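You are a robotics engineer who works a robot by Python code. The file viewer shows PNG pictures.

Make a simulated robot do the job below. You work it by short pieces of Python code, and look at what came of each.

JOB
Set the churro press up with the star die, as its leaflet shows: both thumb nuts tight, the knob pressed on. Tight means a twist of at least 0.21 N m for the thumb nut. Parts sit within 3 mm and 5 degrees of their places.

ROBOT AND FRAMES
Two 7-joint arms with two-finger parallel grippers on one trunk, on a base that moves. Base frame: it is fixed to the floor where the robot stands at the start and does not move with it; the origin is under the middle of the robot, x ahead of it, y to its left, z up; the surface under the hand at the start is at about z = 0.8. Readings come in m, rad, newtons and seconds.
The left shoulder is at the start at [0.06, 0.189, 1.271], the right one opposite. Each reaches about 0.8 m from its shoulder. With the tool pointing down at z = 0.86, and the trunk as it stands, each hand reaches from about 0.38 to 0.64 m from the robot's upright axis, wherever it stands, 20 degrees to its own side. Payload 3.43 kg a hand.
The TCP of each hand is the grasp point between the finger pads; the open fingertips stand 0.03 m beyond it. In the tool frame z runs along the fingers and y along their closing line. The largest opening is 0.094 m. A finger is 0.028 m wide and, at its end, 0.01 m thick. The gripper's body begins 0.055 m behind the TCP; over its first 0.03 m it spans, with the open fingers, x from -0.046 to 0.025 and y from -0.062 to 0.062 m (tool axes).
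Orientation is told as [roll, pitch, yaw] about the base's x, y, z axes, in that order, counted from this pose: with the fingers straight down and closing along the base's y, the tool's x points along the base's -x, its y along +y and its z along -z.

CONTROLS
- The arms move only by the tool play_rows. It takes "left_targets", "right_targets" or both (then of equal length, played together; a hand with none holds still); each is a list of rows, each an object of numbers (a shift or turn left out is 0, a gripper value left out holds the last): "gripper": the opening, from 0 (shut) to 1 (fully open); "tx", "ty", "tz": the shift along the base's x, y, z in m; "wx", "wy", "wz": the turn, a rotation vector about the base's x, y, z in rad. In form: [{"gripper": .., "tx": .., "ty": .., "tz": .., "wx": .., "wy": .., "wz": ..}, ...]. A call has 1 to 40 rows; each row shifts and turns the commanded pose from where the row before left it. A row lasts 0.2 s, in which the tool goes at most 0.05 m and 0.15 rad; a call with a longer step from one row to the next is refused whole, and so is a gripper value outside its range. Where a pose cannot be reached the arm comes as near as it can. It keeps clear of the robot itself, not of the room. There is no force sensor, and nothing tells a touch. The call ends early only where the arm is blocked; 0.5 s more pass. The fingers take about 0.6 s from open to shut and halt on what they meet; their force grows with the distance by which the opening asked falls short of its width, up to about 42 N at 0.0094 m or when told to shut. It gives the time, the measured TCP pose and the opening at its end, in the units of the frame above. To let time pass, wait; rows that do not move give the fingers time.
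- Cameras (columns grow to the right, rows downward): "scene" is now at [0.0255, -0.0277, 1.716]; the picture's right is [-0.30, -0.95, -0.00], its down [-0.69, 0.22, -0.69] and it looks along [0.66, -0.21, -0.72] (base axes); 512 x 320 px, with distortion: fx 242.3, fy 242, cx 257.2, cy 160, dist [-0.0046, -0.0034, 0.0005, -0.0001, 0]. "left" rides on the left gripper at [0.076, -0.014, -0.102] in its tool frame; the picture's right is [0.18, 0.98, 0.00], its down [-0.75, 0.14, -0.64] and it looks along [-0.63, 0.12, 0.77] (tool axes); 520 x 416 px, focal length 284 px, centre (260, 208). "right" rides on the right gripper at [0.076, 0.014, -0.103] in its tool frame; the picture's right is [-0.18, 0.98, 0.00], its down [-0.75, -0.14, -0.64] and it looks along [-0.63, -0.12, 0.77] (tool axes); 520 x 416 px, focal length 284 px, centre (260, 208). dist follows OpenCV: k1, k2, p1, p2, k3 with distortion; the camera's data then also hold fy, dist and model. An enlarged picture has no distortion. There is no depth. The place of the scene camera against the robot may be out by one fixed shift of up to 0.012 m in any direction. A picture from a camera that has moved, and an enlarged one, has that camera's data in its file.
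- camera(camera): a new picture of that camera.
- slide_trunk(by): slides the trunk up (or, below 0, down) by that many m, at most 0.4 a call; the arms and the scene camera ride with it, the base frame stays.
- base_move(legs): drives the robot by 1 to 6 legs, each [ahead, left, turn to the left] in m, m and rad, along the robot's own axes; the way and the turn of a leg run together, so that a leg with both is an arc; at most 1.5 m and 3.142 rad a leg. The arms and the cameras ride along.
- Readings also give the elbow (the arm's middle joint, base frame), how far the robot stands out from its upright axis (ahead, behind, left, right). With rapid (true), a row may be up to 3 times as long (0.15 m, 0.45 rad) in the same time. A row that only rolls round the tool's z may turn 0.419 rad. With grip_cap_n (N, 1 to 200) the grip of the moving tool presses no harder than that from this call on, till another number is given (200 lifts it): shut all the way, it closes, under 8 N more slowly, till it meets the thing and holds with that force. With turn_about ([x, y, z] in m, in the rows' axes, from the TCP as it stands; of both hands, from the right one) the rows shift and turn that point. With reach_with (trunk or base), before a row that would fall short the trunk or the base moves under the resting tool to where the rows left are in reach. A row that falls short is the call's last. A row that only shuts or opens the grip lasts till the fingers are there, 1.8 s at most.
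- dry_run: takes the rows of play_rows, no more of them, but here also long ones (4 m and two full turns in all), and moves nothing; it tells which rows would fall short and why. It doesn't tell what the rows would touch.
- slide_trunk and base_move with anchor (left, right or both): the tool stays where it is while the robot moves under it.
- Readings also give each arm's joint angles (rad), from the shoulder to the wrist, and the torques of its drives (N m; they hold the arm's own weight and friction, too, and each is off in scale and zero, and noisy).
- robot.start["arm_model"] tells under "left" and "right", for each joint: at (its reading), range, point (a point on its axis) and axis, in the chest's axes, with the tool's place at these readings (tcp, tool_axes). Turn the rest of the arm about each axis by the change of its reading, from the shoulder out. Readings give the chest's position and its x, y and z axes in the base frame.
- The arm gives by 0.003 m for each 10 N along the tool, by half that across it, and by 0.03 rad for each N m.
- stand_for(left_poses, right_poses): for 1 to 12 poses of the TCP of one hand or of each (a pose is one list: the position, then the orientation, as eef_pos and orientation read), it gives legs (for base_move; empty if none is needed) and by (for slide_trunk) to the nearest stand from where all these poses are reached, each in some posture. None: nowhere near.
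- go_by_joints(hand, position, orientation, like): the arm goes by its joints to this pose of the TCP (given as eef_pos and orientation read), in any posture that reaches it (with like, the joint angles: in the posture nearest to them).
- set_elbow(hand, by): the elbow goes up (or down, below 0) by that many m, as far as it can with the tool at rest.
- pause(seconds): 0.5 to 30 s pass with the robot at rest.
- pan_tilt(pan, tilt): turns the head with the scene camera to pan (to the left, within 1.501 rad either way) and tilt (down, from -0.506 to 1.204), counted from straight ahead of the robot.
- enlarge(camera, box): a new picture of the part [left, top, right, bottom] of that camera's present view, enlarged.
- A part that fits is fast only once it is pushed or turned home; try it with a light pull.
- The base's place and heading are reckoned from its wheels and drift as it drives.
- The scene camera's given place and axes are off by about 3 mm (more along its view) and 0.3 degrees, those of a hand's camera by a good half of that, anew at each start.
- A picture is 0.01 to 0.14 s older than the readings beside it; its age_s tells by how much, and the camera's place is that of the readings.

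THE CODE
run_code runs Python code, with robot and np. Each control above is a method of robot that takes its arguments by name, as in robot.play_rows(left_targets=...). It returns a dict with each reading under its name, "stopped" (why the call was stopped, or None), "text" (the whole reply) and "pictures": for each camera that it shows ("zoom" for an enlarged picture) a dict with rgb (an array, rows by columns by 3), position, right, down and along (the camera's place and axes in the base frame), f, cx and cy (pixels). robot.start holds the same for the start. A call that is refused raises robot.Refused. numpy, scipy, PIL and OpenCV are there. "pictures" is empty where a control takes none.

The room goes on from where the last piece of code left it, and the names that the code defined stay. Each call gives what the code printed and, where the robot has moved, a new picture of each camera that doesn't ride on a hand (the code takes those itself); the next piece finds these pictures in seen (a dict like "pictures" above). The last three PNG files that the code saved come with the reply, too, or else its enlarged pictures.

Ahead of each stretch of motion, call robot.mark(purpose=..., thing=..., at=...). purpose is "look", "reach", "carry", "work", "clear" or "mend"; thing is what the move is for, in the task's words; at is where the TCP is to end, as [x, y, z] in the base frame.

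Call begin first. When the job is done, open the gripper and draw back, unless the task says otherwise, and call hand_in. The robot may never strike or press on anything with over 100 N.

Request:
begin()

```text
The code runs in /workdir/runs/start0.
time_s: 0.0
left_eef_pos: [0.2847, -0.0326, 1.2407]
left_orientation: [-0.001, -0.001, 0.001]
left_finger_gap: 0.0941
left_joint angles: [-0.777, 0.155, -0.042, 2.101, 0.0, 0.925, 0.777]
left_joint torques: [-0.03, -11.55, -6.52, -5.51, 0.1, -0.01, 0.0]
left_elbow: [0.1161, 0.1358, 1.5827]
right_eef_pos: [0.3053, -0.2789, 1.1631]
right_orientation: [-0.001, 0.0, -0.001]
right_finger_gap: 0.0941
right_joint angles: [0.346, 0.024, 0.253, 2.271, 0.0, 0.595, -0.346]
right_joint torques: [-0.13, -6.8, -6.82, -4.27, -0.1, 0.07, 0.0]
right_elbow: [0.1365, -0.2179, 1.5737]
trunk travel left (down, up): [-0.843, 0.147]
robot x, y, heading: [0.0028, 0.0004, -0.003]
stands out: [0.358, 0.23, 0.281, 0.34]
chest position: [0.0004, -0.0004, 1.2698]
chest axes: [[1.0, 0.0, -0.0006], [0.0, 1.0, 0.0007], [0.0006, -0.0007, 1.0]]
head pan, tilt: [-0.304, 0.81]
at 0 s; pictures: scene
```

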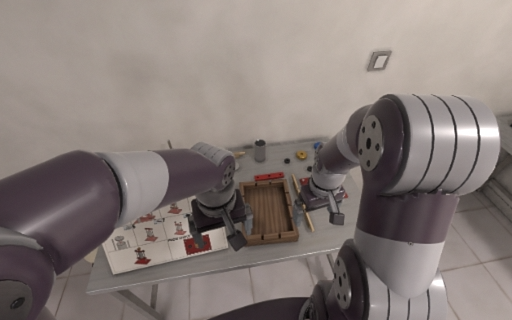

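```python
from PIL import Image
print(robot.start.keys())
print(robot.start['arm_model'])
r=robot.camera(camera='left'); L=r['pictures']['left']; Image.fromarray(L['rgb']).resize((1040,832),Image.LANCZOS).save('l.png')
r=robot.camera(camera='right'); R=r['pictures']['right']; Image.fromarray(R['rgb']).resize((1040,832),Image.LANCZOS).save('r.png')
r=robot.enlarge(camera='scene',box=[90,120,370,295]); Z=r['pictures']['zoom']; Image.fromarray(Z['rgb']).save('z.png')
print(r['text']); print({k:v for k,v in Z.items() if k!='rgb'},Z['rgb'].shape)
print({k:v for k,v in L.items() if k!='rgb'})
```

```text
dict_keys(['stopped', 'text', 'time_s', 'left_eef_pos', 'left_orientation', 'left_finger_gap', 'left_joint angles', 'left_joint torques', 'left_elbow', 'right_eef_pos', 'right_orientation', 'right_finger_gap', 'right_joint angles', 'right_joint torques', 'right_elbow', 'trunk travel left (down, up)', 'robot x, y, heading', 'stands out', 'chest position', 'chest axes', 'head pan, tilt', 'pictures', 'arm_model'])
{'left': {'at': [-0.7765, 0.15603, -0.04171, 2.1019, 0.0, 0.92537, 0.77632], 'range': [[-2.25147, 2.25147], [-0.31416, 2.70526], [-0.45379, 1.65806], [0.03491, 2.56563], [-2.86234, 2.86234], [-2.00713, 0.95993], [-3.00197, 3.00197]], 'point': [[0.0592, 0.1897, -0.0997], [0.0592, 0.1898, 0.0003], [0.0767, 0.1726, 0.1572], [0.1141, 0.1359, 0.311], [0.1783, 0.0728, 0.2867], [0.2832, -0.0302, 0.1762], [0.2832, -0.0303, 0.1062]], 'axis': [[-0.0006, 0.0007, 1.0], [0.7008, 0.7134, -0.0001], [0.7008, 0.7134, -0.0001], [0.7008, 0.7134, -0.0001], [-0.5702, 0.5602, 0.6009], [0.7007, 0.7134, -0.0001], [-0.0005, 0.0007, 1.0]], 'slides': [False, False, False, False, False, False, False], 'tcp': [0.2833, -0.0304, -0.0288], 'tool_axes': [[-1.0, 0.0001, -0.0005], [0.0001, 1.0, -0.0007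], [0.0005, -0.0007, -1.0]]}, 'right': {'at': [0.34645, 0.02461, 0.25255, 2.2698, 0.0, 0.59463, -0.34645], 'range': [[-2.25147, 2.25147], [-0.31416, 2.70526], [-0.45379, 1.65806], [0.03491, 2.56563], [-2.86234, 2.86234], [-2.00713, 0.95993], [-3.00197, 3.00197]], 'point': [[0.0592, -0.188, -0.0994], [0.0592, -0.1879, 0.0006], [0.0628, -0.1891, 0.1593], [0.1349, -0.2151, 0.3026], [0.2076, -0.2413, 0.2504], [0.3046, -0.2764, 0.0981], [0.3046, -0.2765, 0.0281]], 'axis': [[0.0006, -0.0007, -1.0], [0.3395, 0.9406, -0.0005], [0.3395, 0.9406, -0.0005], [0.3395, 0.9406, -0.0005], [0.5275, -0.1908, -0.8279], [0.3395, 0.9406, -0.0005], [0.0007, -0.0008, -1.0]], 'slides': [False, False, False, False, False, False, False], 'tcp': [0.3047, -0.2766, -0.1069], 'tool_axes': [[-1.0, 0.0, -0.0007], [0.0, 1.0, -0.0008], [0.0007, -0.0008, -1.0]]}}
1.82 times; it has an f, cx and cy of its own
{'position': array([ 0.0255, -0.0277,  1.716 ]), 'right': array([-2.996e-01, -9.541e-01, -5.000e-04]), 'down': array([-0.6915,  0.2175, -0.6888]), 'along': array([ 0.6573, -0.206 , -0.7249]), 'f': 440.6, 'cx': 305.8, 'cy': 73.0, 'age_s': 0.023} (320, 512, 3)
{'position': array([ 0.2079, -0.0461,  1.3433]), 'right': array([-0.1841,  0.9829,  0.0018]), 'down': array([0.7542, 0.1402, 0.6414]), 'along': array([ 0.6302,  0.1195, -0.7672]), 'f': 284.2, 'cx': 260.0, 'cy': 208.0, 'age_s': 0.029}
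at 0 s; pictures: l.png, r.png, z.png
```

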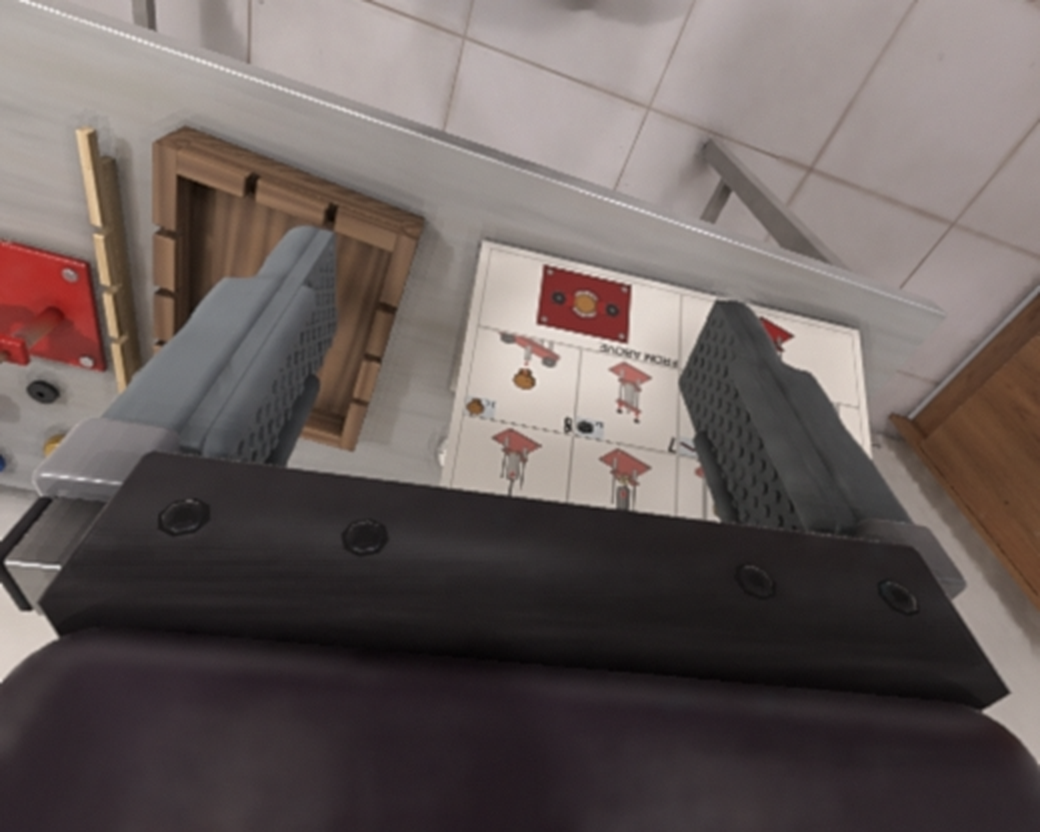

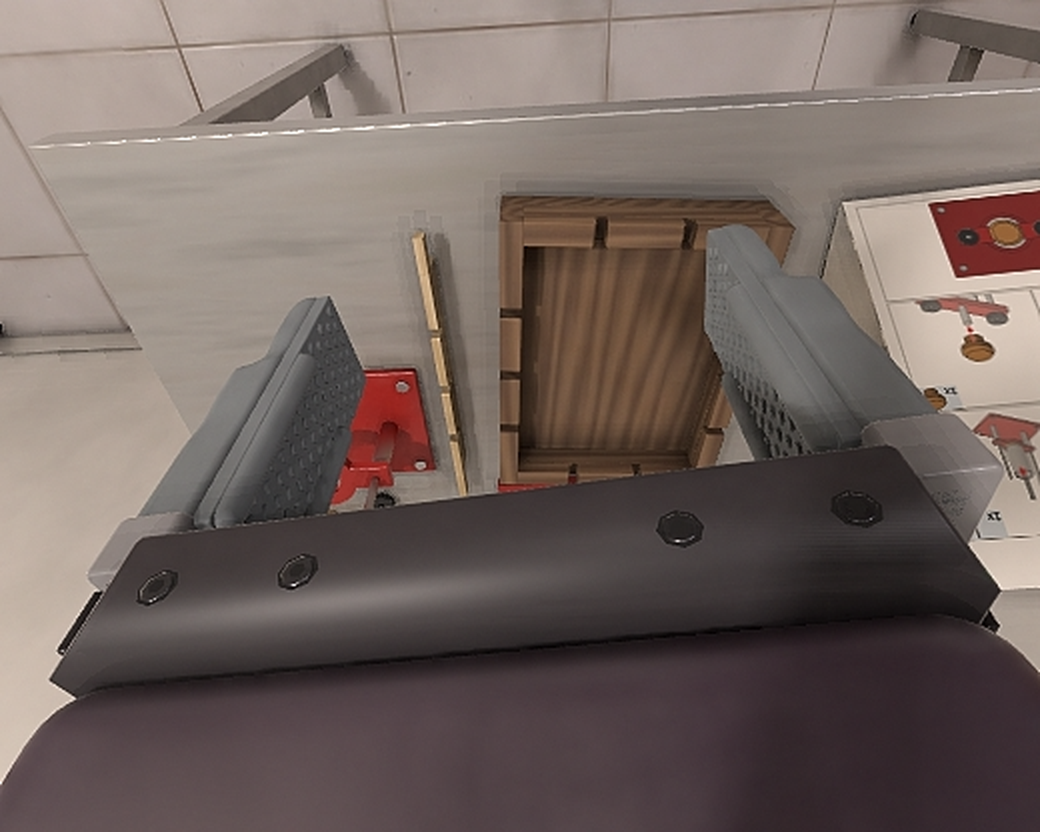

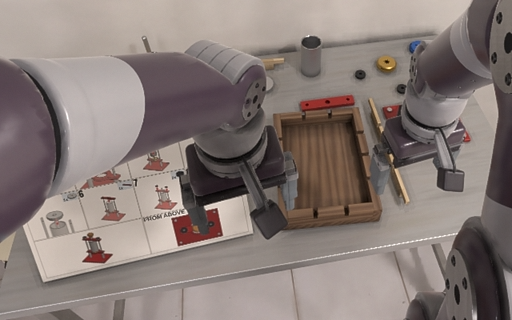

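```python
def zoom(cam,box,name,scale=2):
    r=robot.enlarge(camera=cam,box=[int(b) for b in box]); Z=r['pictures']['zoom']
    im=Image.fromarray(Z['rgb']); im=im.resize((im.width*scale,im.height*scale),Image.LANCZOS); im.save(name); return Z
zoom('scene',[100,195,230,277],'a.png')
zoom('scene',[225,125,345,200],'b.png')
zoom('left',[220,110,440,270],'c.png')
```

```text
at 0 s; pictures: a.png, b.png, c.png
```

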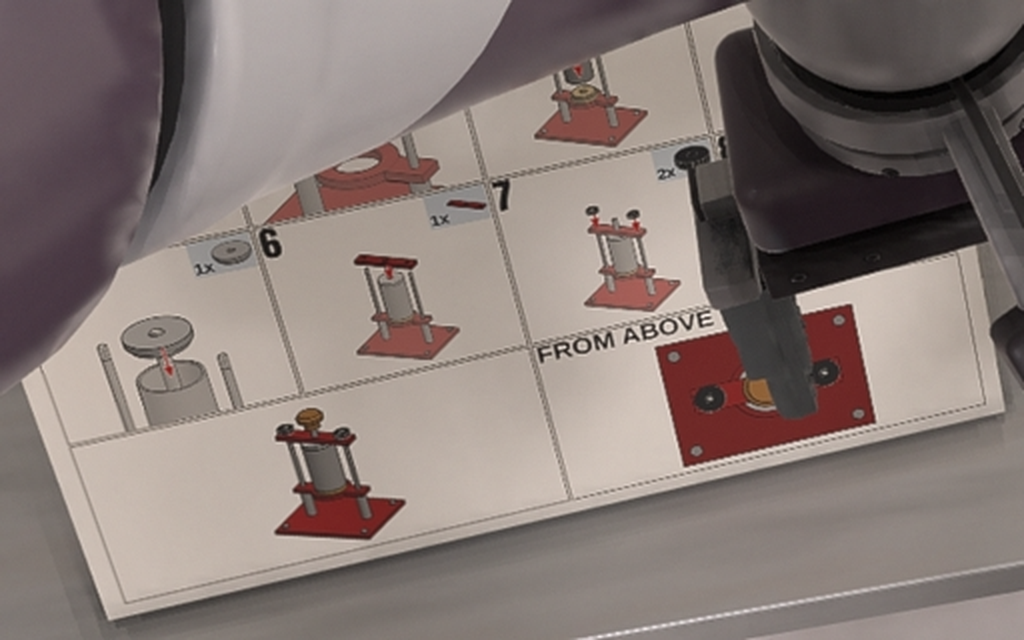

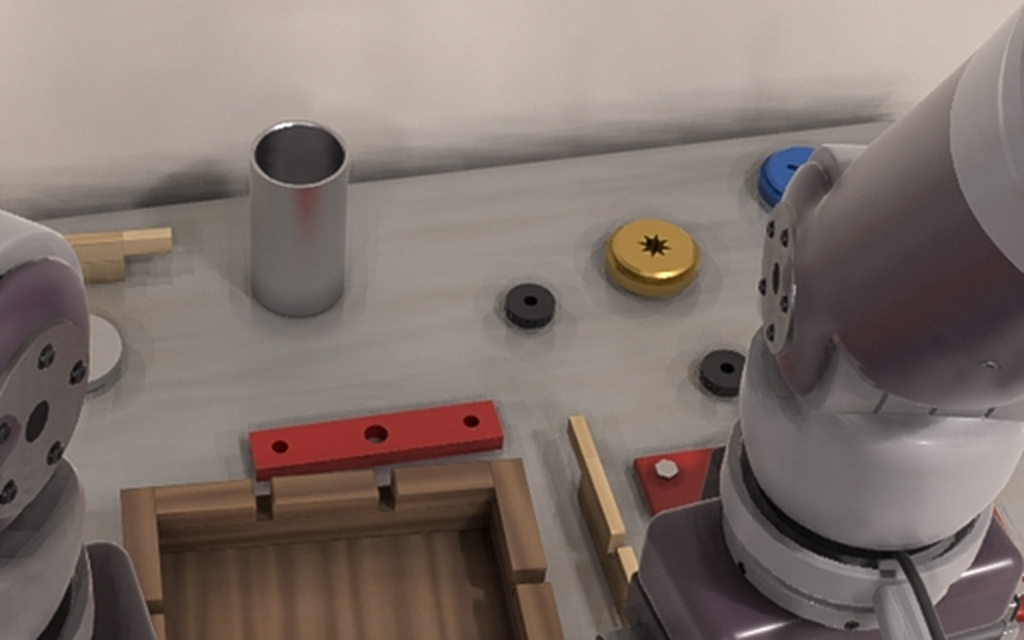

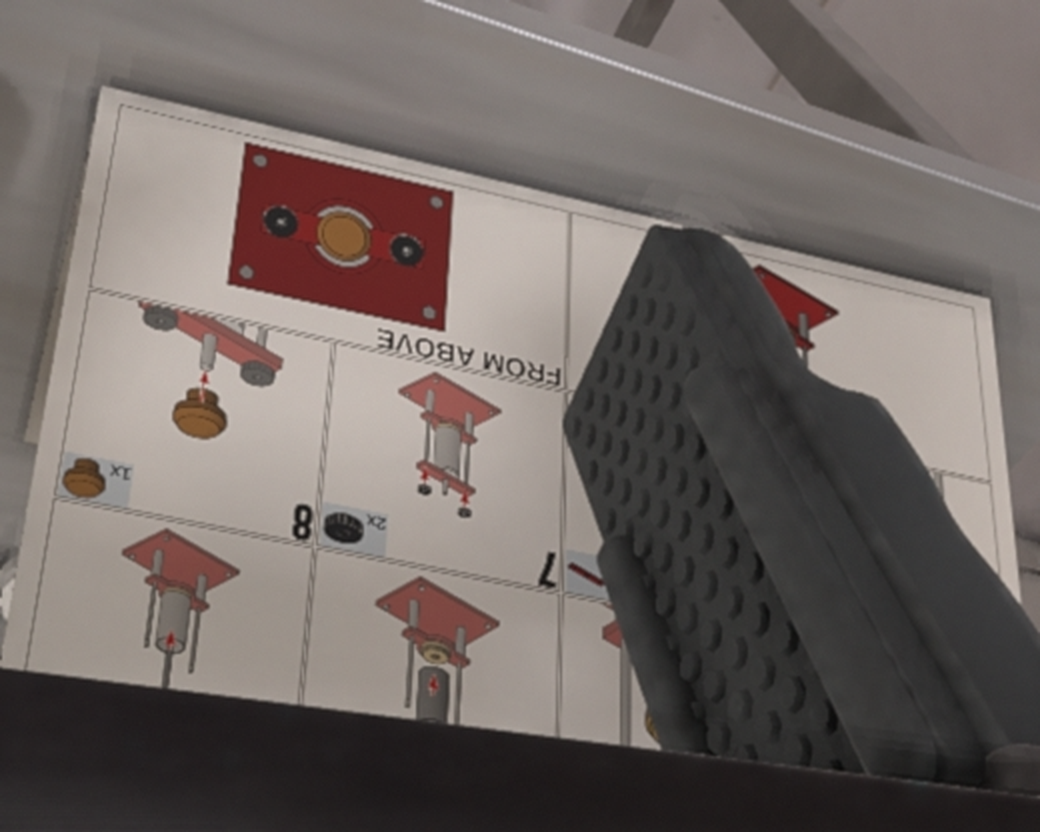

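```python
import cv2
from scipy.spatial.transform import Rotation as Rot
def ray(P,u,v):
    if 'dist' in P and P.get('dist') is not None:
        K=np.array([[P['f'],0,P['cx']],[0,P.get('fy',P['f']),P['cy']],[0,0,1.]])
        x,y=cv2.undistortPoints(np.array([[[u,v]]],float),K,np.array(P['dist'],float))[0,0]
    else: x,y=(u-P['cx'])/P['f'],(v-P['cy'])/P['f']
    d=np.array(P['along'])+x*np.array(P['right'])+y*np.array(P['down']); return d/np.linalg.norm(d)
def bp(P,u,v,z):
    d=ray(P,u,v); o=np.array(P['position']); return o+d*(z-o[2])/d[2]
def proj(P,X):
    q=np.array(X,float)-np.array(P['position']); z=q@np.array(P['along'])
    return np.stack([P['cx']+P['f']*(q@np.array(P['right']))/z,P['cy']+P['f']*(q@np.array(P['down']))/z],-1)
S=robot.start['pictures']['scene']; print({k:v for k,v in S.items() if k!='rgb'})
for n,(u,v) in dict(leafFL=(113,273),leafFR=(227,247),tube=(260,160),bar=(269,177),gold=(301,156),nut1=(287,161),nut2=(309,169),blue=(318,146),baseBL=(300,179),tabFL=(87,292),trayFR=(298,238),trayFL=(247,244),rod=(170,143)).items():
    print(n,bp(S,u,v,0.8).round(3))
print(robot.dry_run(left_targets=[dict(tx=-0.03,ty=0.45,tz=-0.05)],right_targets=[dict(tx=-0.08,ty=-0.25,tz=0)])['text'])
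```

```text
{'position': array([ 0.0255, -0.0277,  1.716 ]), 'right': array([-2.996e-01, -9.541e-01, -5.000e-04]), 'down': array([-0.6915,  0.2175, -0.6888]), 'along': array([ 0.6573, -0.206 , -0.7249]), 'f': 242.3, 'cx': 257.2, 'cy': 160.0, 'fy': 242.0, 'dist': array([-0.0046, -0.0034,  0.0005, -0.0001,  0.    ]), 'model': 'radial', 'age_s': 0.023}
leafFL [0.474 0.379 0.8  ]
leafFR [ 0.446 -0.036  0.8  ]
tube [ 0.852 -0.302  0.8  ]
bar [ 0.729 -0.309  0.8  ]
gold [ 0.814 -0.518  0.8  ]
nut1 [ 0.803 -0.434  0.8  ]
nut2 [ 0.718 -0.518  0.8  ]
blue [ 0.857 -0.64   0.8  ]
baseBL [ 0.672 -0.448  0.8  ]
tabFL [0.433 0.46  0.8  ]
trayFR [ 0.397 -0.315  0.8  ]
trayFL [ 0.434 -0.114  0.8  ]
rod [1.128 0.138 0.8  ]
every row is in reach
at 0 s; pictures: scene
```

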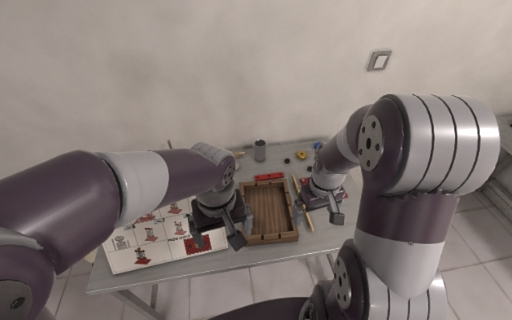

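```python
R0=np.diag([-1.,1,-1])
def o2R(o): return Rot.from_euler('xyz',o).as_matrix()@R0
def R2o(R): return Rot.from_matrix(R@R0.T).as_euler('xyz')
ST={}
def upd(r):
    ST.update({k:v for k,v in r.items() if k not in('pictures','text')}); return r
upd(robot.start)
def pose(h): return np.array(ST[h+'_eef_pos'],float), o2R(ST[h+'_orientation'])
CMD={h:pose(h) for h in('left','right')}
CMD={h:(CMD[h][0],R0.copy()) for h in CMD}
def show(hs=('left','right')):
    for h in hs: print(h,np.round(ST[h+'_eef_pos'],4),np.round(ST[h+'_orientation'],3),'gap',ST[h+'_finger_gap'],'q',ST[h+'_joint angles'],'tq',ST[h+'_joint torques'])
    print('t',ST['time_s'],'base',ST['robot x, y, heading'],'trunk',ST['trunk travel left (down, up)'],'stopped',ST['stopped'])
def mkrows(h,poses,grips=None):
    p,R=CMD[h]; rows=[]
    for i,(q,Q) in enumerate(poses):
        d=np.array(q)-p; w=Rot.from_matrix(Q@R.T).as_rotvec()
        row=dict(tx=d[0],ty=d[1],tz=d[2],wx=w[0],wy=w[1],wz=w[2]); row={k:float(v) for k,v in row.items()}
        if grips is not None and grips[i] is not None: row['gripper']=float(np.clip(grips[i],0,1))
        rows.append(row); p,R=np.array(q),Q
    return rows
def path(h,wps,v=0.04,w=0.12,n=None,ease=True,rnd=0.04):
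    # wps: list of (pos,R or None); smooth timing along a polyline with rounded corners
    P=[CMD[h][0]]; Rs=[CMD[h][1]]
    for q,Q in wps: P.append(np.array(q,float)); Rs.append(Rs[-1] if Q is None else Q)
    cost=[max(np.linalg.norm(P[i+1]-P[i])/v,Rot.from_matrix(Rs[i+1]@Rs[i].T).magnitude()/w,1e-6) for i in range(len(P)-1)]
    c=np.r_[0,np.cumsum(cost)]; T=c[-1]
    def at(s):
        s=min(max(s,0),T); i=min(np.searchsorted(c,s,side='right')-1,len(cost)-1); f=(s-c[i])/cost[i]
        return P[i]+f*(P[i+1]-P[i]), Rot.from_rotvec(f*Rot.from_matrix(Rs[i+1]@Rs[i].T).as_rotvec()).as_matrix()@Rs[i]
    if n is None: n=int(np.ceil(T))+(2 if ease and T>1.5 else 0)
    n=max(n,1); wt=np.ones(n)
    if ease and n>=4: wt[0]=wt[-1]=0.35; wt[1]=wt[-2]=0.8
    s=np.cumsum(wt)/wt.sum()*T
    return [at(x) for x in s]
def play(left=None,right=None,lg=None,rg=None,dry=False,**kw):
    a={}
    if left is not None: a['left_targets']=mkrows('left',left,lg)
    if right is not None: a['right_targets']=mkrows('right',right,rg)
    if dry:
        r=robot.dry_run(**a); print(r['text']); return r
    r=upd(robot.play_rows(**a,**kw))
    for h,ps in(('left',left),('right',right)):
        if ps is not None:
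            CMD[h]=(np.array(ps[-1][0],float),ps[-1][1])
            e=pose(h)[0]-CMD[h][0]
            if r['stopped'] or np.linalg.norm(e)>0.003: print('!!',h,'err',e.round(4),r['stopped'])
    return r
def Y(yaw,pitch=0,roll=0): return o2R([roll,pitch,yaw])
robot.mark(purpose='look',thing='leaflet and churro press parts',at=[0.20,0.46,1.19])
l=path('left',[([0.33,0.2,1.21],Y(0.15)),([0.20,0.46,1.19],Y(0.3))],n=14)
r_=path('right',[([0.15,-0.52,1.17],Y(-0.3))],n=14)
play(l,r_,dry=True)
play(l,r_); show()
```

```text
every row is in reach
left [0.2002 0.4613 1.1908] [-0.009 -0.002  0.295] gap 0.0941 q [1.103, 0.161, 0.094, 2.147, 0.01, 0.744, -0.815] tq [-0.54, -12.45, -6.51, -5.01, 0.02, -0.08, -0.03]
right [ 0.1503 -0.5191  1.1699] [ 0.    -0.002 -0.293] gap 0.0941 q [1.304, 0.234, 0.208, 1.974, 0.002, 0.724, -1.011] tq [-0.49, -10.07, -7.67, -4.56, -0.14, -0.05, 0.0]
t 3.3 base [0.0028, 0.0004, -0.003] trunk [-0.843, 0.147] stopped None
at 3 s; pictures: scene
```

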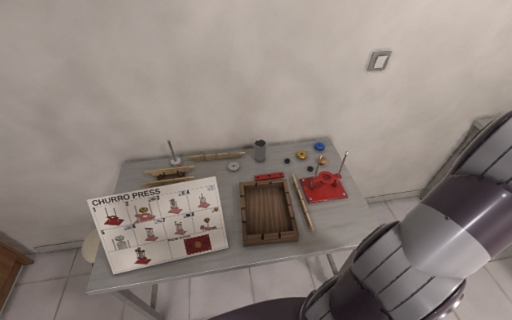

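```python
zoom('scene',[84,172,164,222],'a.png')
zoom('scene',[150,172,230,222],'b.png')
zoom('scene',[84,172,240,278],'c.png')
```

```text
at 3 s; pictures: a.png, b.png, c.png
```

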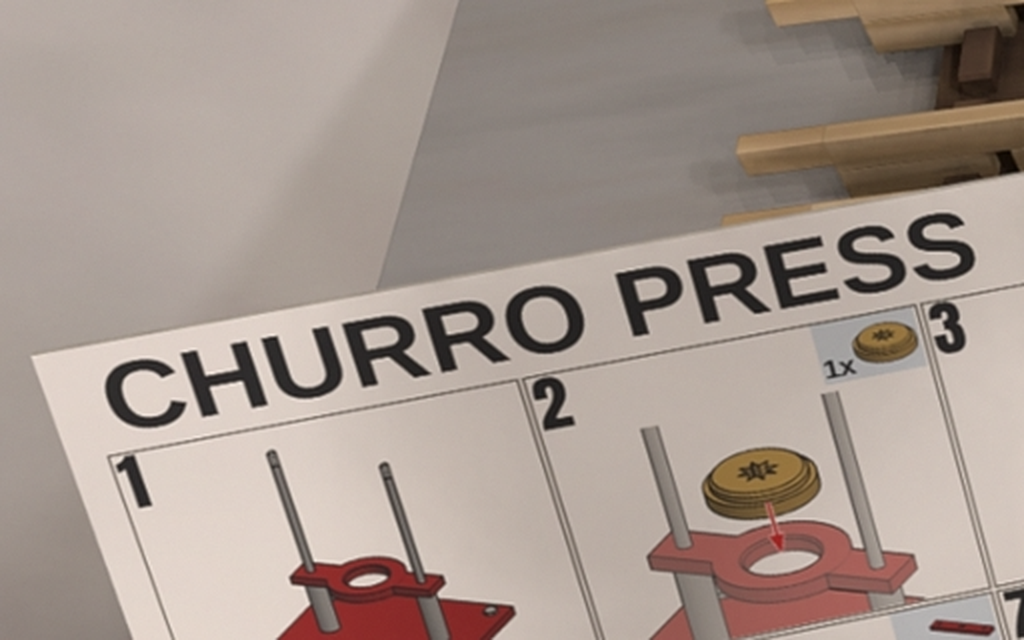

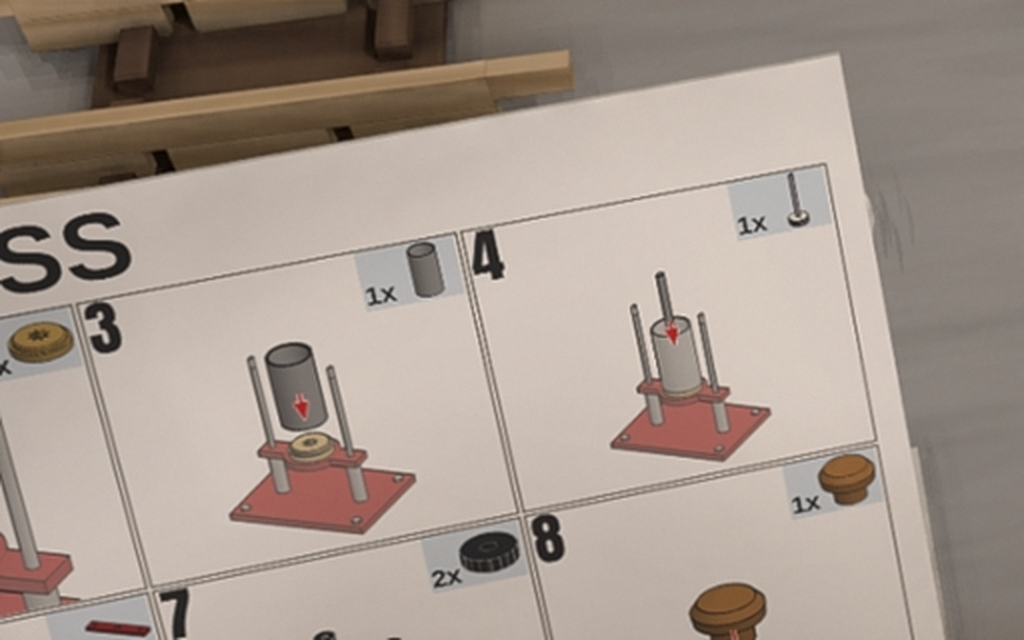

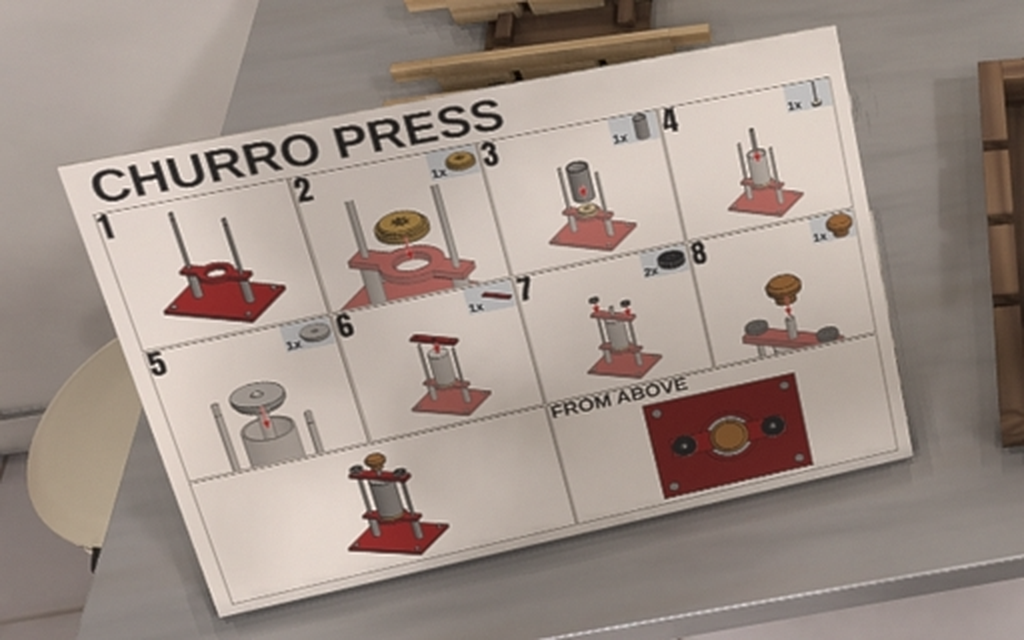

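```python
Za=zoom('scene',[135,132,255,207],'a.png')
Zb=zoom('scene',[275,135,365,210],'b.png')
Zc=zoom('scene',[215,132,365,250],'c.png')
```

```text
at 3 s; pictures: a.png, b.png, c.png
```

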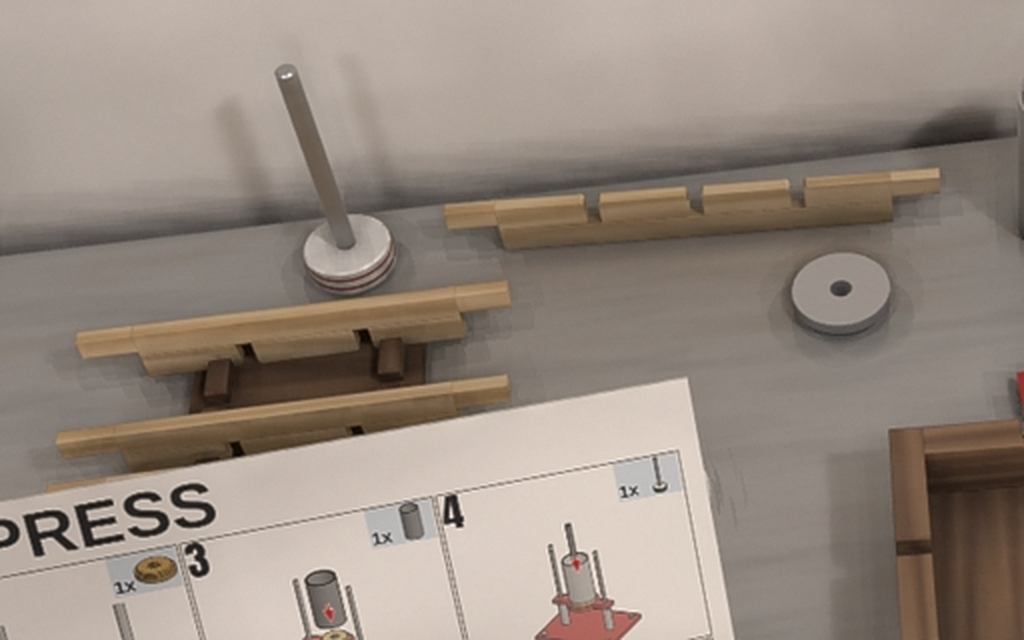

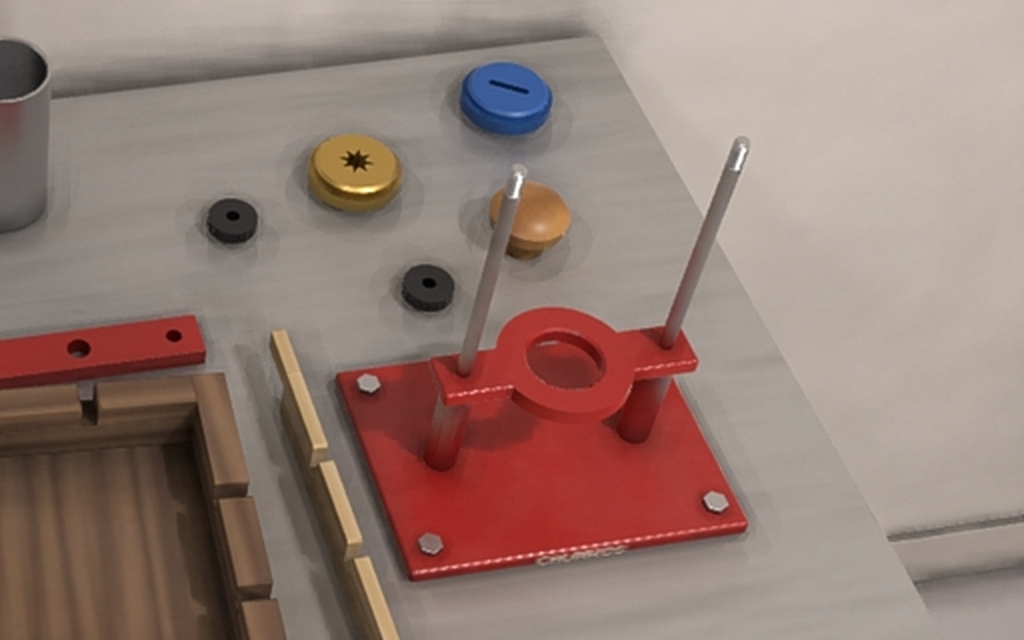

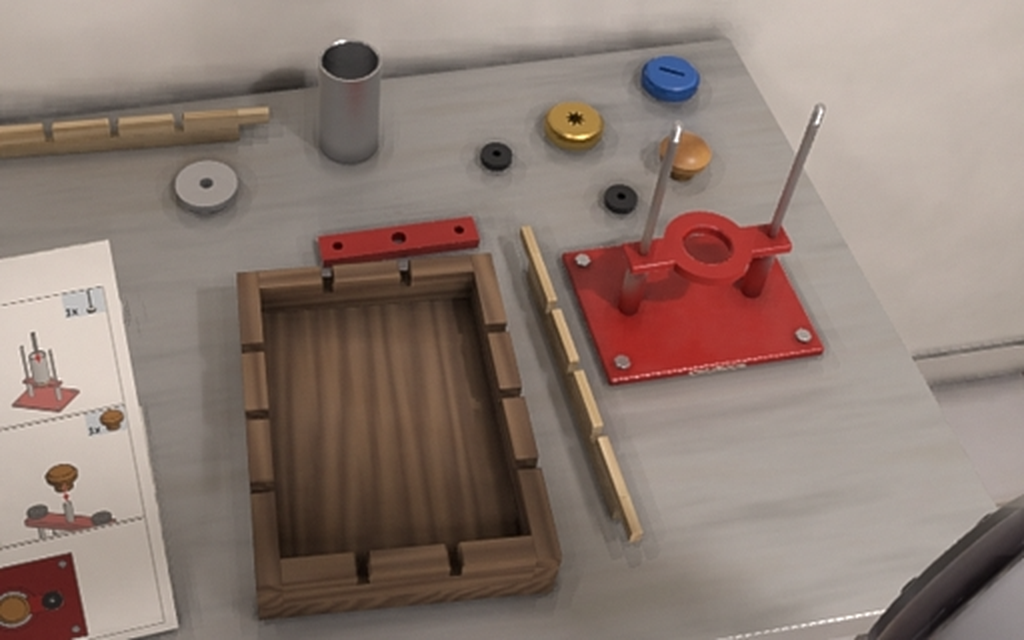

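```python
zoom('scene',[124,200,164,225],'a.png')
zoom('scene',[104,226,144,251],'b.png')
zoom('scene',[124,243,164,268],'c.png')
```

```text
at 3 s; pictures: a.png, b.png, c.png
```

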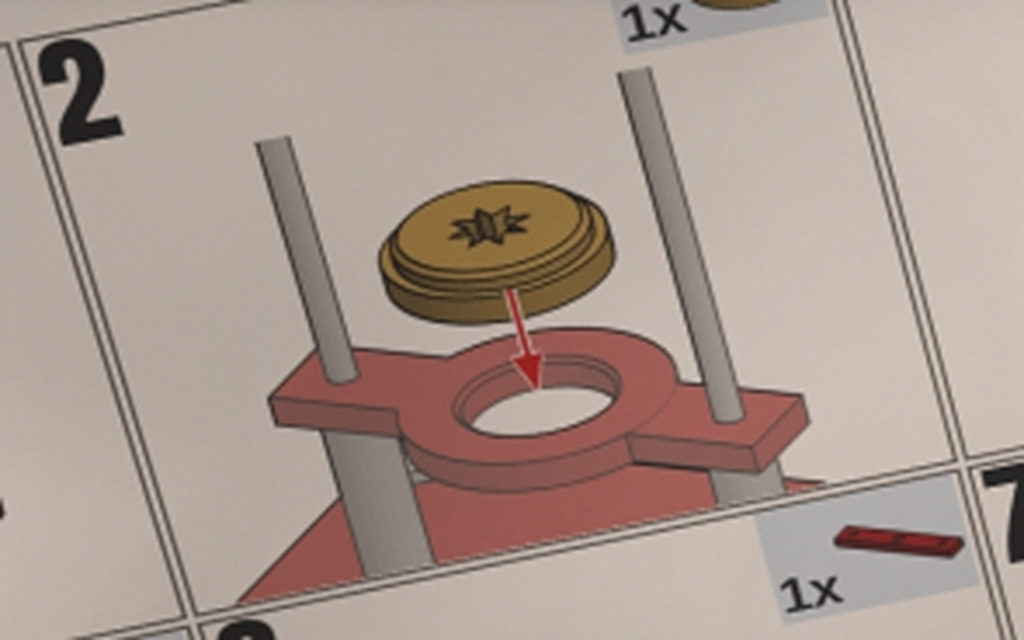

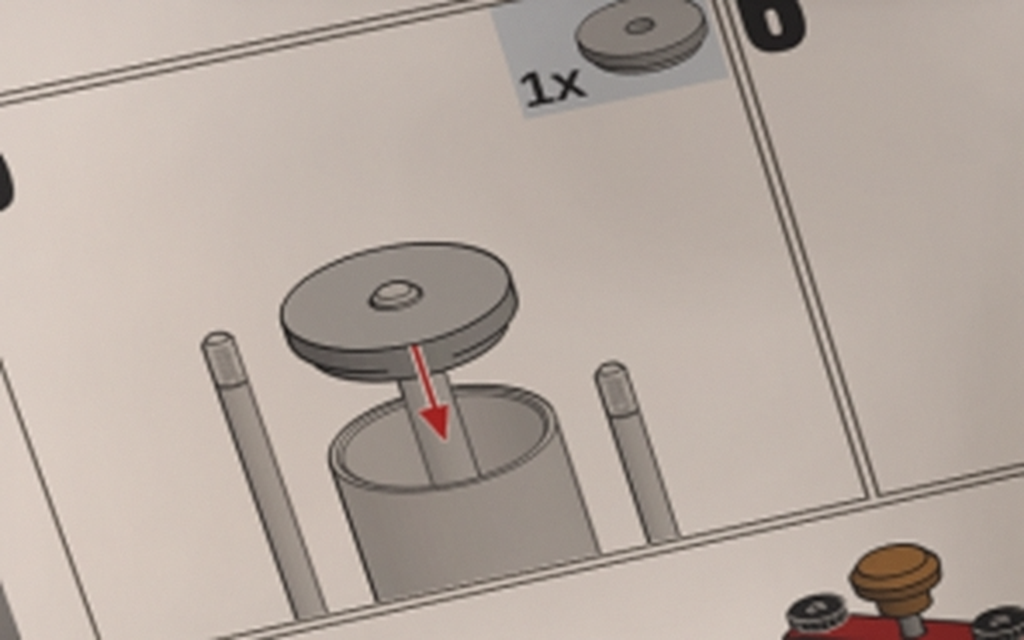

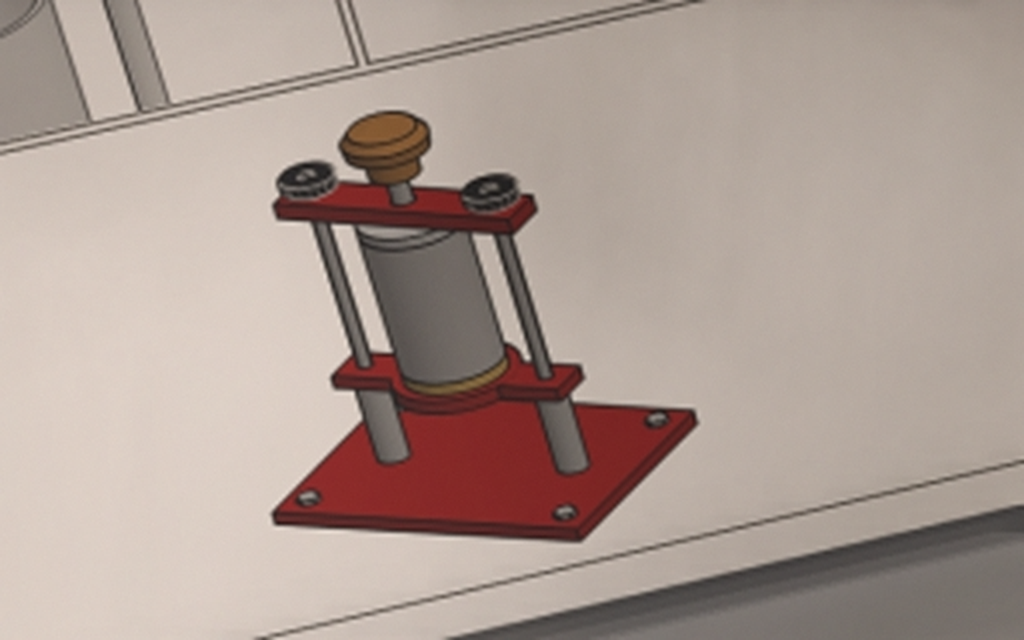

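```python
Z1=zoom('scene',[282,138,334,175],'a.png')
Z2=zoom('scene',[222,137,290,185],'b.png')
Z3=zoom('scene',[295,145,360,205],'c.png')
```

```text
at 3 s; pictures: a.png, b.png, c.png
```

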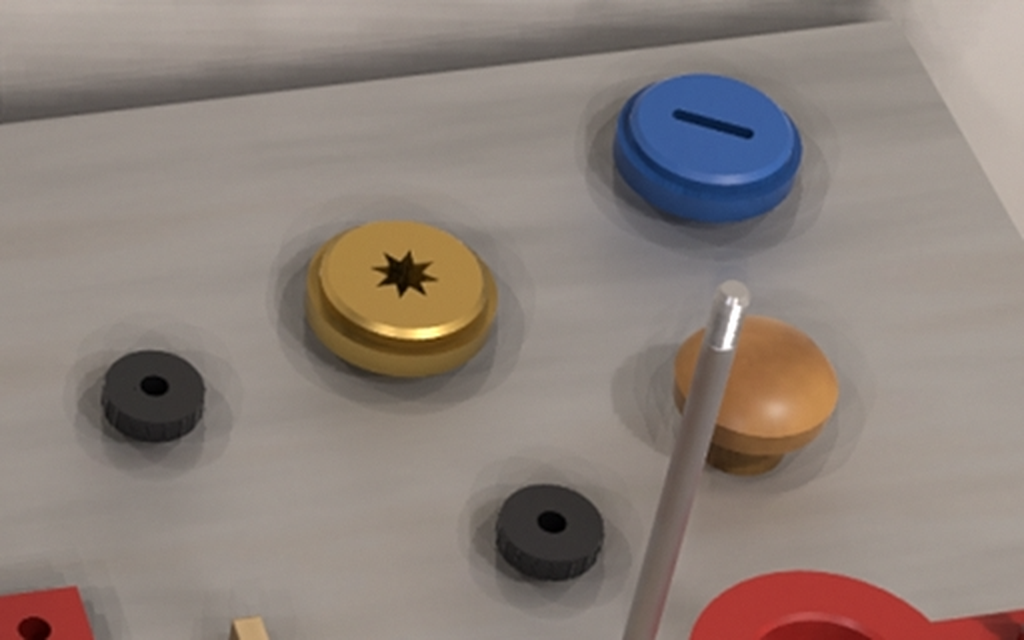

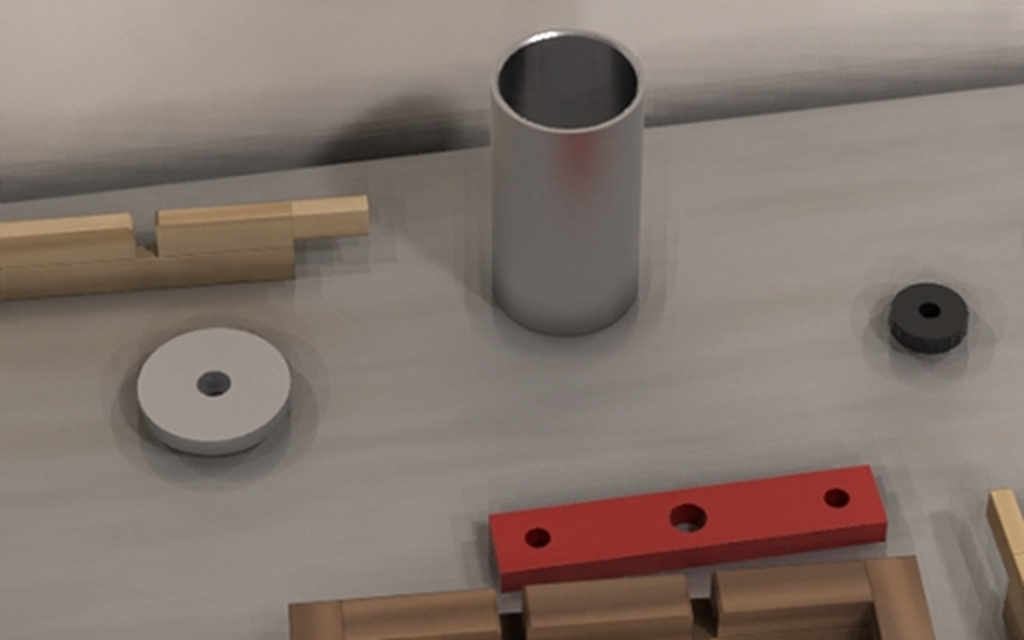

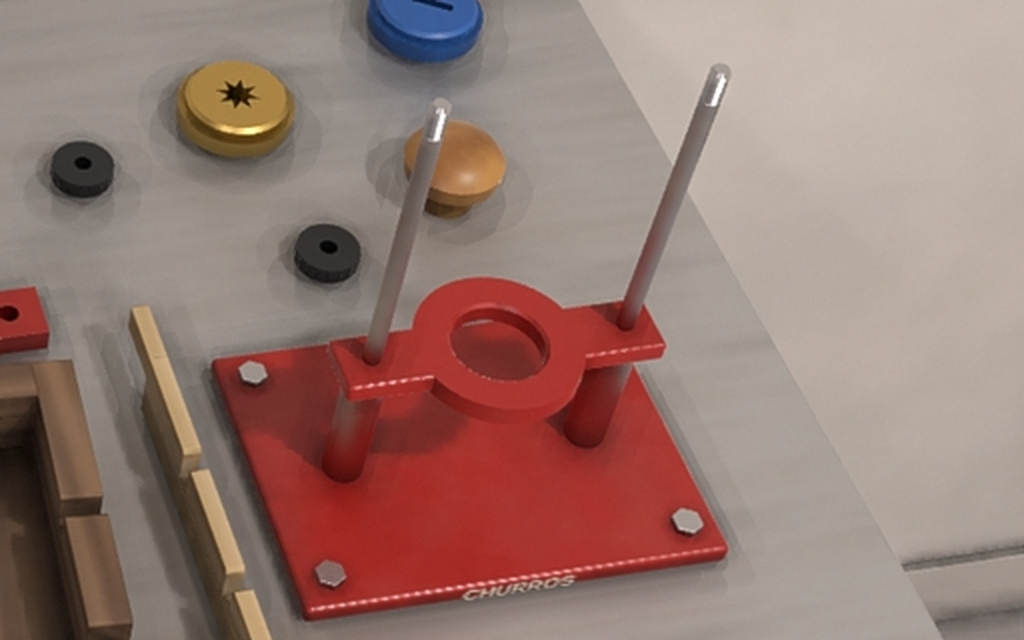

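```python
def zb(Z,u,v,z,s=2): return bp(Z,u/s,v/s,z)
def width(Z,u1,v1,u2,v2,z): return np.linalg.norm(zb(Z,u1,v1,z)-zb(Z,u2,v2,z))
def hgt(Z,u,v,xy,s=2):
    d=ray(Z,u/s,v/s); o=np.array(Z['position']); t=(np.array(xy[:2])-o[:2])@d[:2]/(d[:2]@d[:2]); return (o+t*d).round(4)
T=0.8
print('die',zb(Z1,404,274,T+.022),width(Z1,306,300,498,300,T+.012),width(Z1,320,280,484,280,T+.02))
print('nut1',zb(Z1,154,385,T+.01),width(Z1,103,388,205,388,T+.01))
print('nut2',zb(Z1,551,522,T+.01),width(Z1,497,524,604,524,T+.01))
print('knob',zb(Z1,744,450,T),width(Z1,675,385,838,385,T+.025))
print('blue',zb(Z1,712,124,T+.022))
b=zb(Z2,565,287,T);print('barrel',b,width(Z2,492,287,638,287,T),hgt(Z2,568,80,b))
print('cap',zb(Z2,214,383,T+.014),width(Z2,138,385,291,385,T+.014),width(Z2,196,383,231,383,T+.014))
for u,v in[(537,538),(687,517),(836,498),(489,515),(870,466),(886,521),(501,574)]: print('bar',zb(Z2,u,v,T+.012))
p1=zb(Z3,343,466,T+.008);p2=zb(Z3,585,431,T+.008);print('posts',p1,p2,np.linalg.norm(p1-p2))
print(hgt(Z3,371,357,p1),hgt(Z3,441,105,p1),hgt(Z3,433,138,p1),hgt(Z3,626,324,p2),hgt(Z3,721,70,p2))
print('ring',hgt(Z3,499,343,(p1+p2)/2))
for u,v in[(213,360),(307,610),(726,546)]: print('base',zb(Z3,u,v,T+.008))
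pl=zb(Za,349,247,T+.018);print('plunger',pl,width(Za,304,252,394,240,T+.018),hgt(Za,287,72,pl))
for u,v in [(596,38),(930,612),(50,100)]: print('table',zb(Zb,u,v,T))
for u,v in [(87,292),(356,245),(123,161),(329,137)]: print('table',bp(seen['scene'],u,v,T))
for u,v in [(237,272),(490,255),(555,560),(258,590)]: print('tray',zb(Zc,u,v,T+.04))
for u,v in [(445,210),(938,175),(80,337),(508,287),(58,437),(508,380)]: print('slats',zb(Za,u,v,T+.04))
for u,v in [(525,228),(636,537)]: print('slat',zb(Zc,u,v,T+.03))
```

```text
die [ 0.80901046 -0.51657285  0.822     ] 0.05841056848838015 0.04968134850538138
nut1 [ 0.79891983 -0.43208919  0.81      ] 0.030477688910632895
nut2 [ 0.71357037 -0.52103914  0.81      ] 0.031012180168013676
knob [ 0.73001992 -0.59407233  0.8       ] 0.04792904369021307
blue [ 0.84104471 -0.63672914  0.822     ]
barrel [ 0.8620794  -0.30465716  0.8       ] 0.05755949666160595 [ 0.862  -0.3049  0.9103]
cap [ 0.84108833 -0.15855134  0.814     ] 0.05772114279323924 0.013211801160306664
bar [ 0.73404012 -0.25259271  0.812     ]
bar [ 0.72709749 -0.307696    0.812     ]
bar [ 0.71928865 -0.36274867  0.812     ]
bar [ 0.74960847 -0.23916728  0.812     ]
bar [ 0.72995992 -0.38032977  0.812     ]
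bar [ 0.70362262 -0.37614278  0.812     ]
bar [ 0.72200236 -0.23525123  0.812     ]
posts [ 0.59721879 -0.47178381  0.808     ] [ 0.5826099  -0.58230187  0.808     ] 0.11147941916990627
[ 0.5976 -0.4714  0.8828] [ 0.5971 -0.472   1.0316] [ 0.5969 -0.4722  1.014 ] [ 0.5824 -0.5825  0.8816] [ 0.5826 -0.5823  1.0311]
ring [ 0.5899 -0.5271  0.8806]
base [ 0.66881442 -0.44229616  0.808     ]
base [ 0.53417461 -0.4241854   0.808     ]
base [ 0.51014664 -0.60825466  0.808     ]
plunger [0.95810388 0.11545071 0.818     ] 0.05259593462006998 [0.9581 0.1154 0.9581]
table [ 0.88665107 -0.73009723  0.8       ]
table [ 0.43642809 -0.67321768  0.8       ]
table [ 0.93875072 -0.36303981  0.8       ]
table [0.43222219 0.46066371 0.8       ]
table [ 0.30156968 -0.51903066  0.8       ]
table [1.05902983 0.38128585 0.8       ]
table [ 0.90697284 -0.73569817  0.8       ]
tray [ 0.71015406 -0.15562091  0.84      ]
tray [ 0.66303527 -0.36754866  0.84      ]
tray [ 0.38997712 -0.30630476  0.84      ]
tray [ 0.43171204 -0.09870403  0.84      ]
slats [0.94910215 0.05513468 0.84      ]
slats [ 0.8898357  -0.23241002  0.84      ]
slats [0.90935914 0.26147416 0.84      ]
slats [0.87558036 0.02739078 0.84      ]
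slats [0.83832982 0.27224335 0.84      ]
slats [0.80587858 0.03633497 0.84      ]
slat [ 0.68955731 -0.41257302  0.83      ]
slat [ 0.39287095 -0.37320831  0.83      ]
at 3 s; pictures: none, as the robot has not moved
```

```python
print(ST)
r=robot.camera(camera='left'); L=r['pictures']['left']; Image.fromarray(L['rgb']).resize((1040,832),Image.LANCZOS).save('l.png')
r=robot.camera(camera='right'); R=r['pictures']['right']; Image.fromarray(R['rgb']).resize((1040,832),Image.LANCZOS).save('r.png')
zoom('scene',[60,160,400,320],'c.png')
print(robot.stand_for(right_poses=[[0.809,-0.517,0.83,0,0,-0.13],[0.59,-0.527,1.05,0,0,-0.13]])['text'])
```

```text
{'stopped': None, 'time_s': 3.3, 'left_eef_pos': [0.2002, 0.4613, 1.1908], 'left_orientation': [-0.009, -0.002, 0.295], 'left_finger_gap': 0.0941, 'left_joint angles': [1.103, 0.161, 0.094, 2.147, 0.01, 0.744, -0.815], 'left_joint torques': [-0.54, -12.45, -6.51, -5.01, 0.02, -0.08, -0.03], 'left_elbow': [0.1048, 0.2743, 1.5746], 'right_eef_pos': [0.1503, -0.5191, 1.1699], 'right_orientation': [0.0, -0.002, -0.293], 'right_finger_gap': 0.0941, 'right_joint angles': [1.304, 0.234, 0.208, 1.974, 0.002, 0.724, -1.011], 'right_joint torques': [-0.49, -10.07, -7.67, -4.56, -0.14, -0.05, 0.0], 'right_elbow': [0.0968, -0.3219, 1.5535], 'trunk travel left (down, up)': [-0.843, 0.147], 'robot x, y, heading': [0.0028, 0.0004, -0.003], 'stands out': [0.249, 0.23, 0.525, 0.582], 'chest position': [0.0008, -0.0004, 1.2703], 'chest axes': [[1.0, 0.0, -0.0001], [0.0, 1.0, 0.0001], [0.0001, -0.0001, 1.0]], 'head pan, tilt': [-0.304, 0.81], 'arm_model': {'left': {'at': [-0.7765, 0.15603, -0.04171, 2.1019, 0.0, 0.92537, 0.77632], 'range': [[-2.25147, 2.25147], [-0.31416, 2.70526], [-0.45379, 1.65806], [0.03491, 2.56563], [-2.86234, 2.86234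], [-2.00713, 0.95993], [-3.00197, 3.00197]], 'point': [[0.0592, 0.1897, -0.0997], [0.0592, 0.1898, 0.0003], [0.0767, 0.1726, 0.1572], [0.1141, 0.1359, 0.311], [0.1783, 0.0728, 0.2867], [0.2832, -0.0302, 0.1762], [0.2832, -0.0303, 0.1062]], 'axis': [[-0.0006, 0.0007, 1.0], [0.7008, 0.7134, -0.0001], [0.7008, 0.7134, -0.0001], [0.7008, 0.7134, -0.0001], [-0.5702, 0.5602, 0.6009], [0.7007, 0.7134, -0.0001], [-0.0005, 0.0007, 1.0]], 'slides': [False, False, False, False, False, False, False], 'tcp': [0.2833, -0.0304, -0.0288], 'tool_axes': [[-1.0, 0.0001, -0.0005], [0.0001, 1.0, -0.0007], [0.0005, -0.0007, -1.0]]}, 'right': {'at': [0.34645, 0.02461, 0.25255, 2.2698, 0.0, 0.59463, -0.34645], 'range': [[-2.25147, 2.25147], [-0.31416, 2.70526], [-0.45379, 1.65806], [0.03491, 2.56563], [-2.86234, 2.86234], [-2.00713, 0.95993], [-3.00197, 3.00197]], 'point': [[0.0592, -0.188, -0.0994], [0.0592, -0.1879, 0.0006], [0.0628, -0.1891, 0.1593], [0.1349, -0.2151, 0.3026], [0.2076, -0.2413, 0.2504], [0.3046, -0.2764, 0.0981], [0.3046, -0.2765, 0.0281]], 'axis': [[0.0006, -0.0007, -1.0], [0.3395, 0.9406, -0.0005], [0.3395, 0.9406, -0.0005], [0.3395, 0.9406, -0.0005], [0.5275, -0.1908, -0.8279], [0.3395, 0.9406, -0.0005], [0.0007, -0.0008, -1.0]], 'slides': [False, False, False, False, False, False, False], 'tcp': [0.3047, -0.2766, -0.1069], 'tool_axes': [[-1.0, 0.0, -0.0007], [0.0, 1.0, -0.0008], [0.0007, -0.0008, -1.0]]}}, "left joints allow a turn about the tool's z of": [2.094, -3.665], "right joints allow a turn about the tool's z of": [4.014, -1.92]}
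legs: [[0.375, -0.15, 0.0]]
by: 0.0
at 3 s; pictures: scene, l.png, r.png, c.png
```

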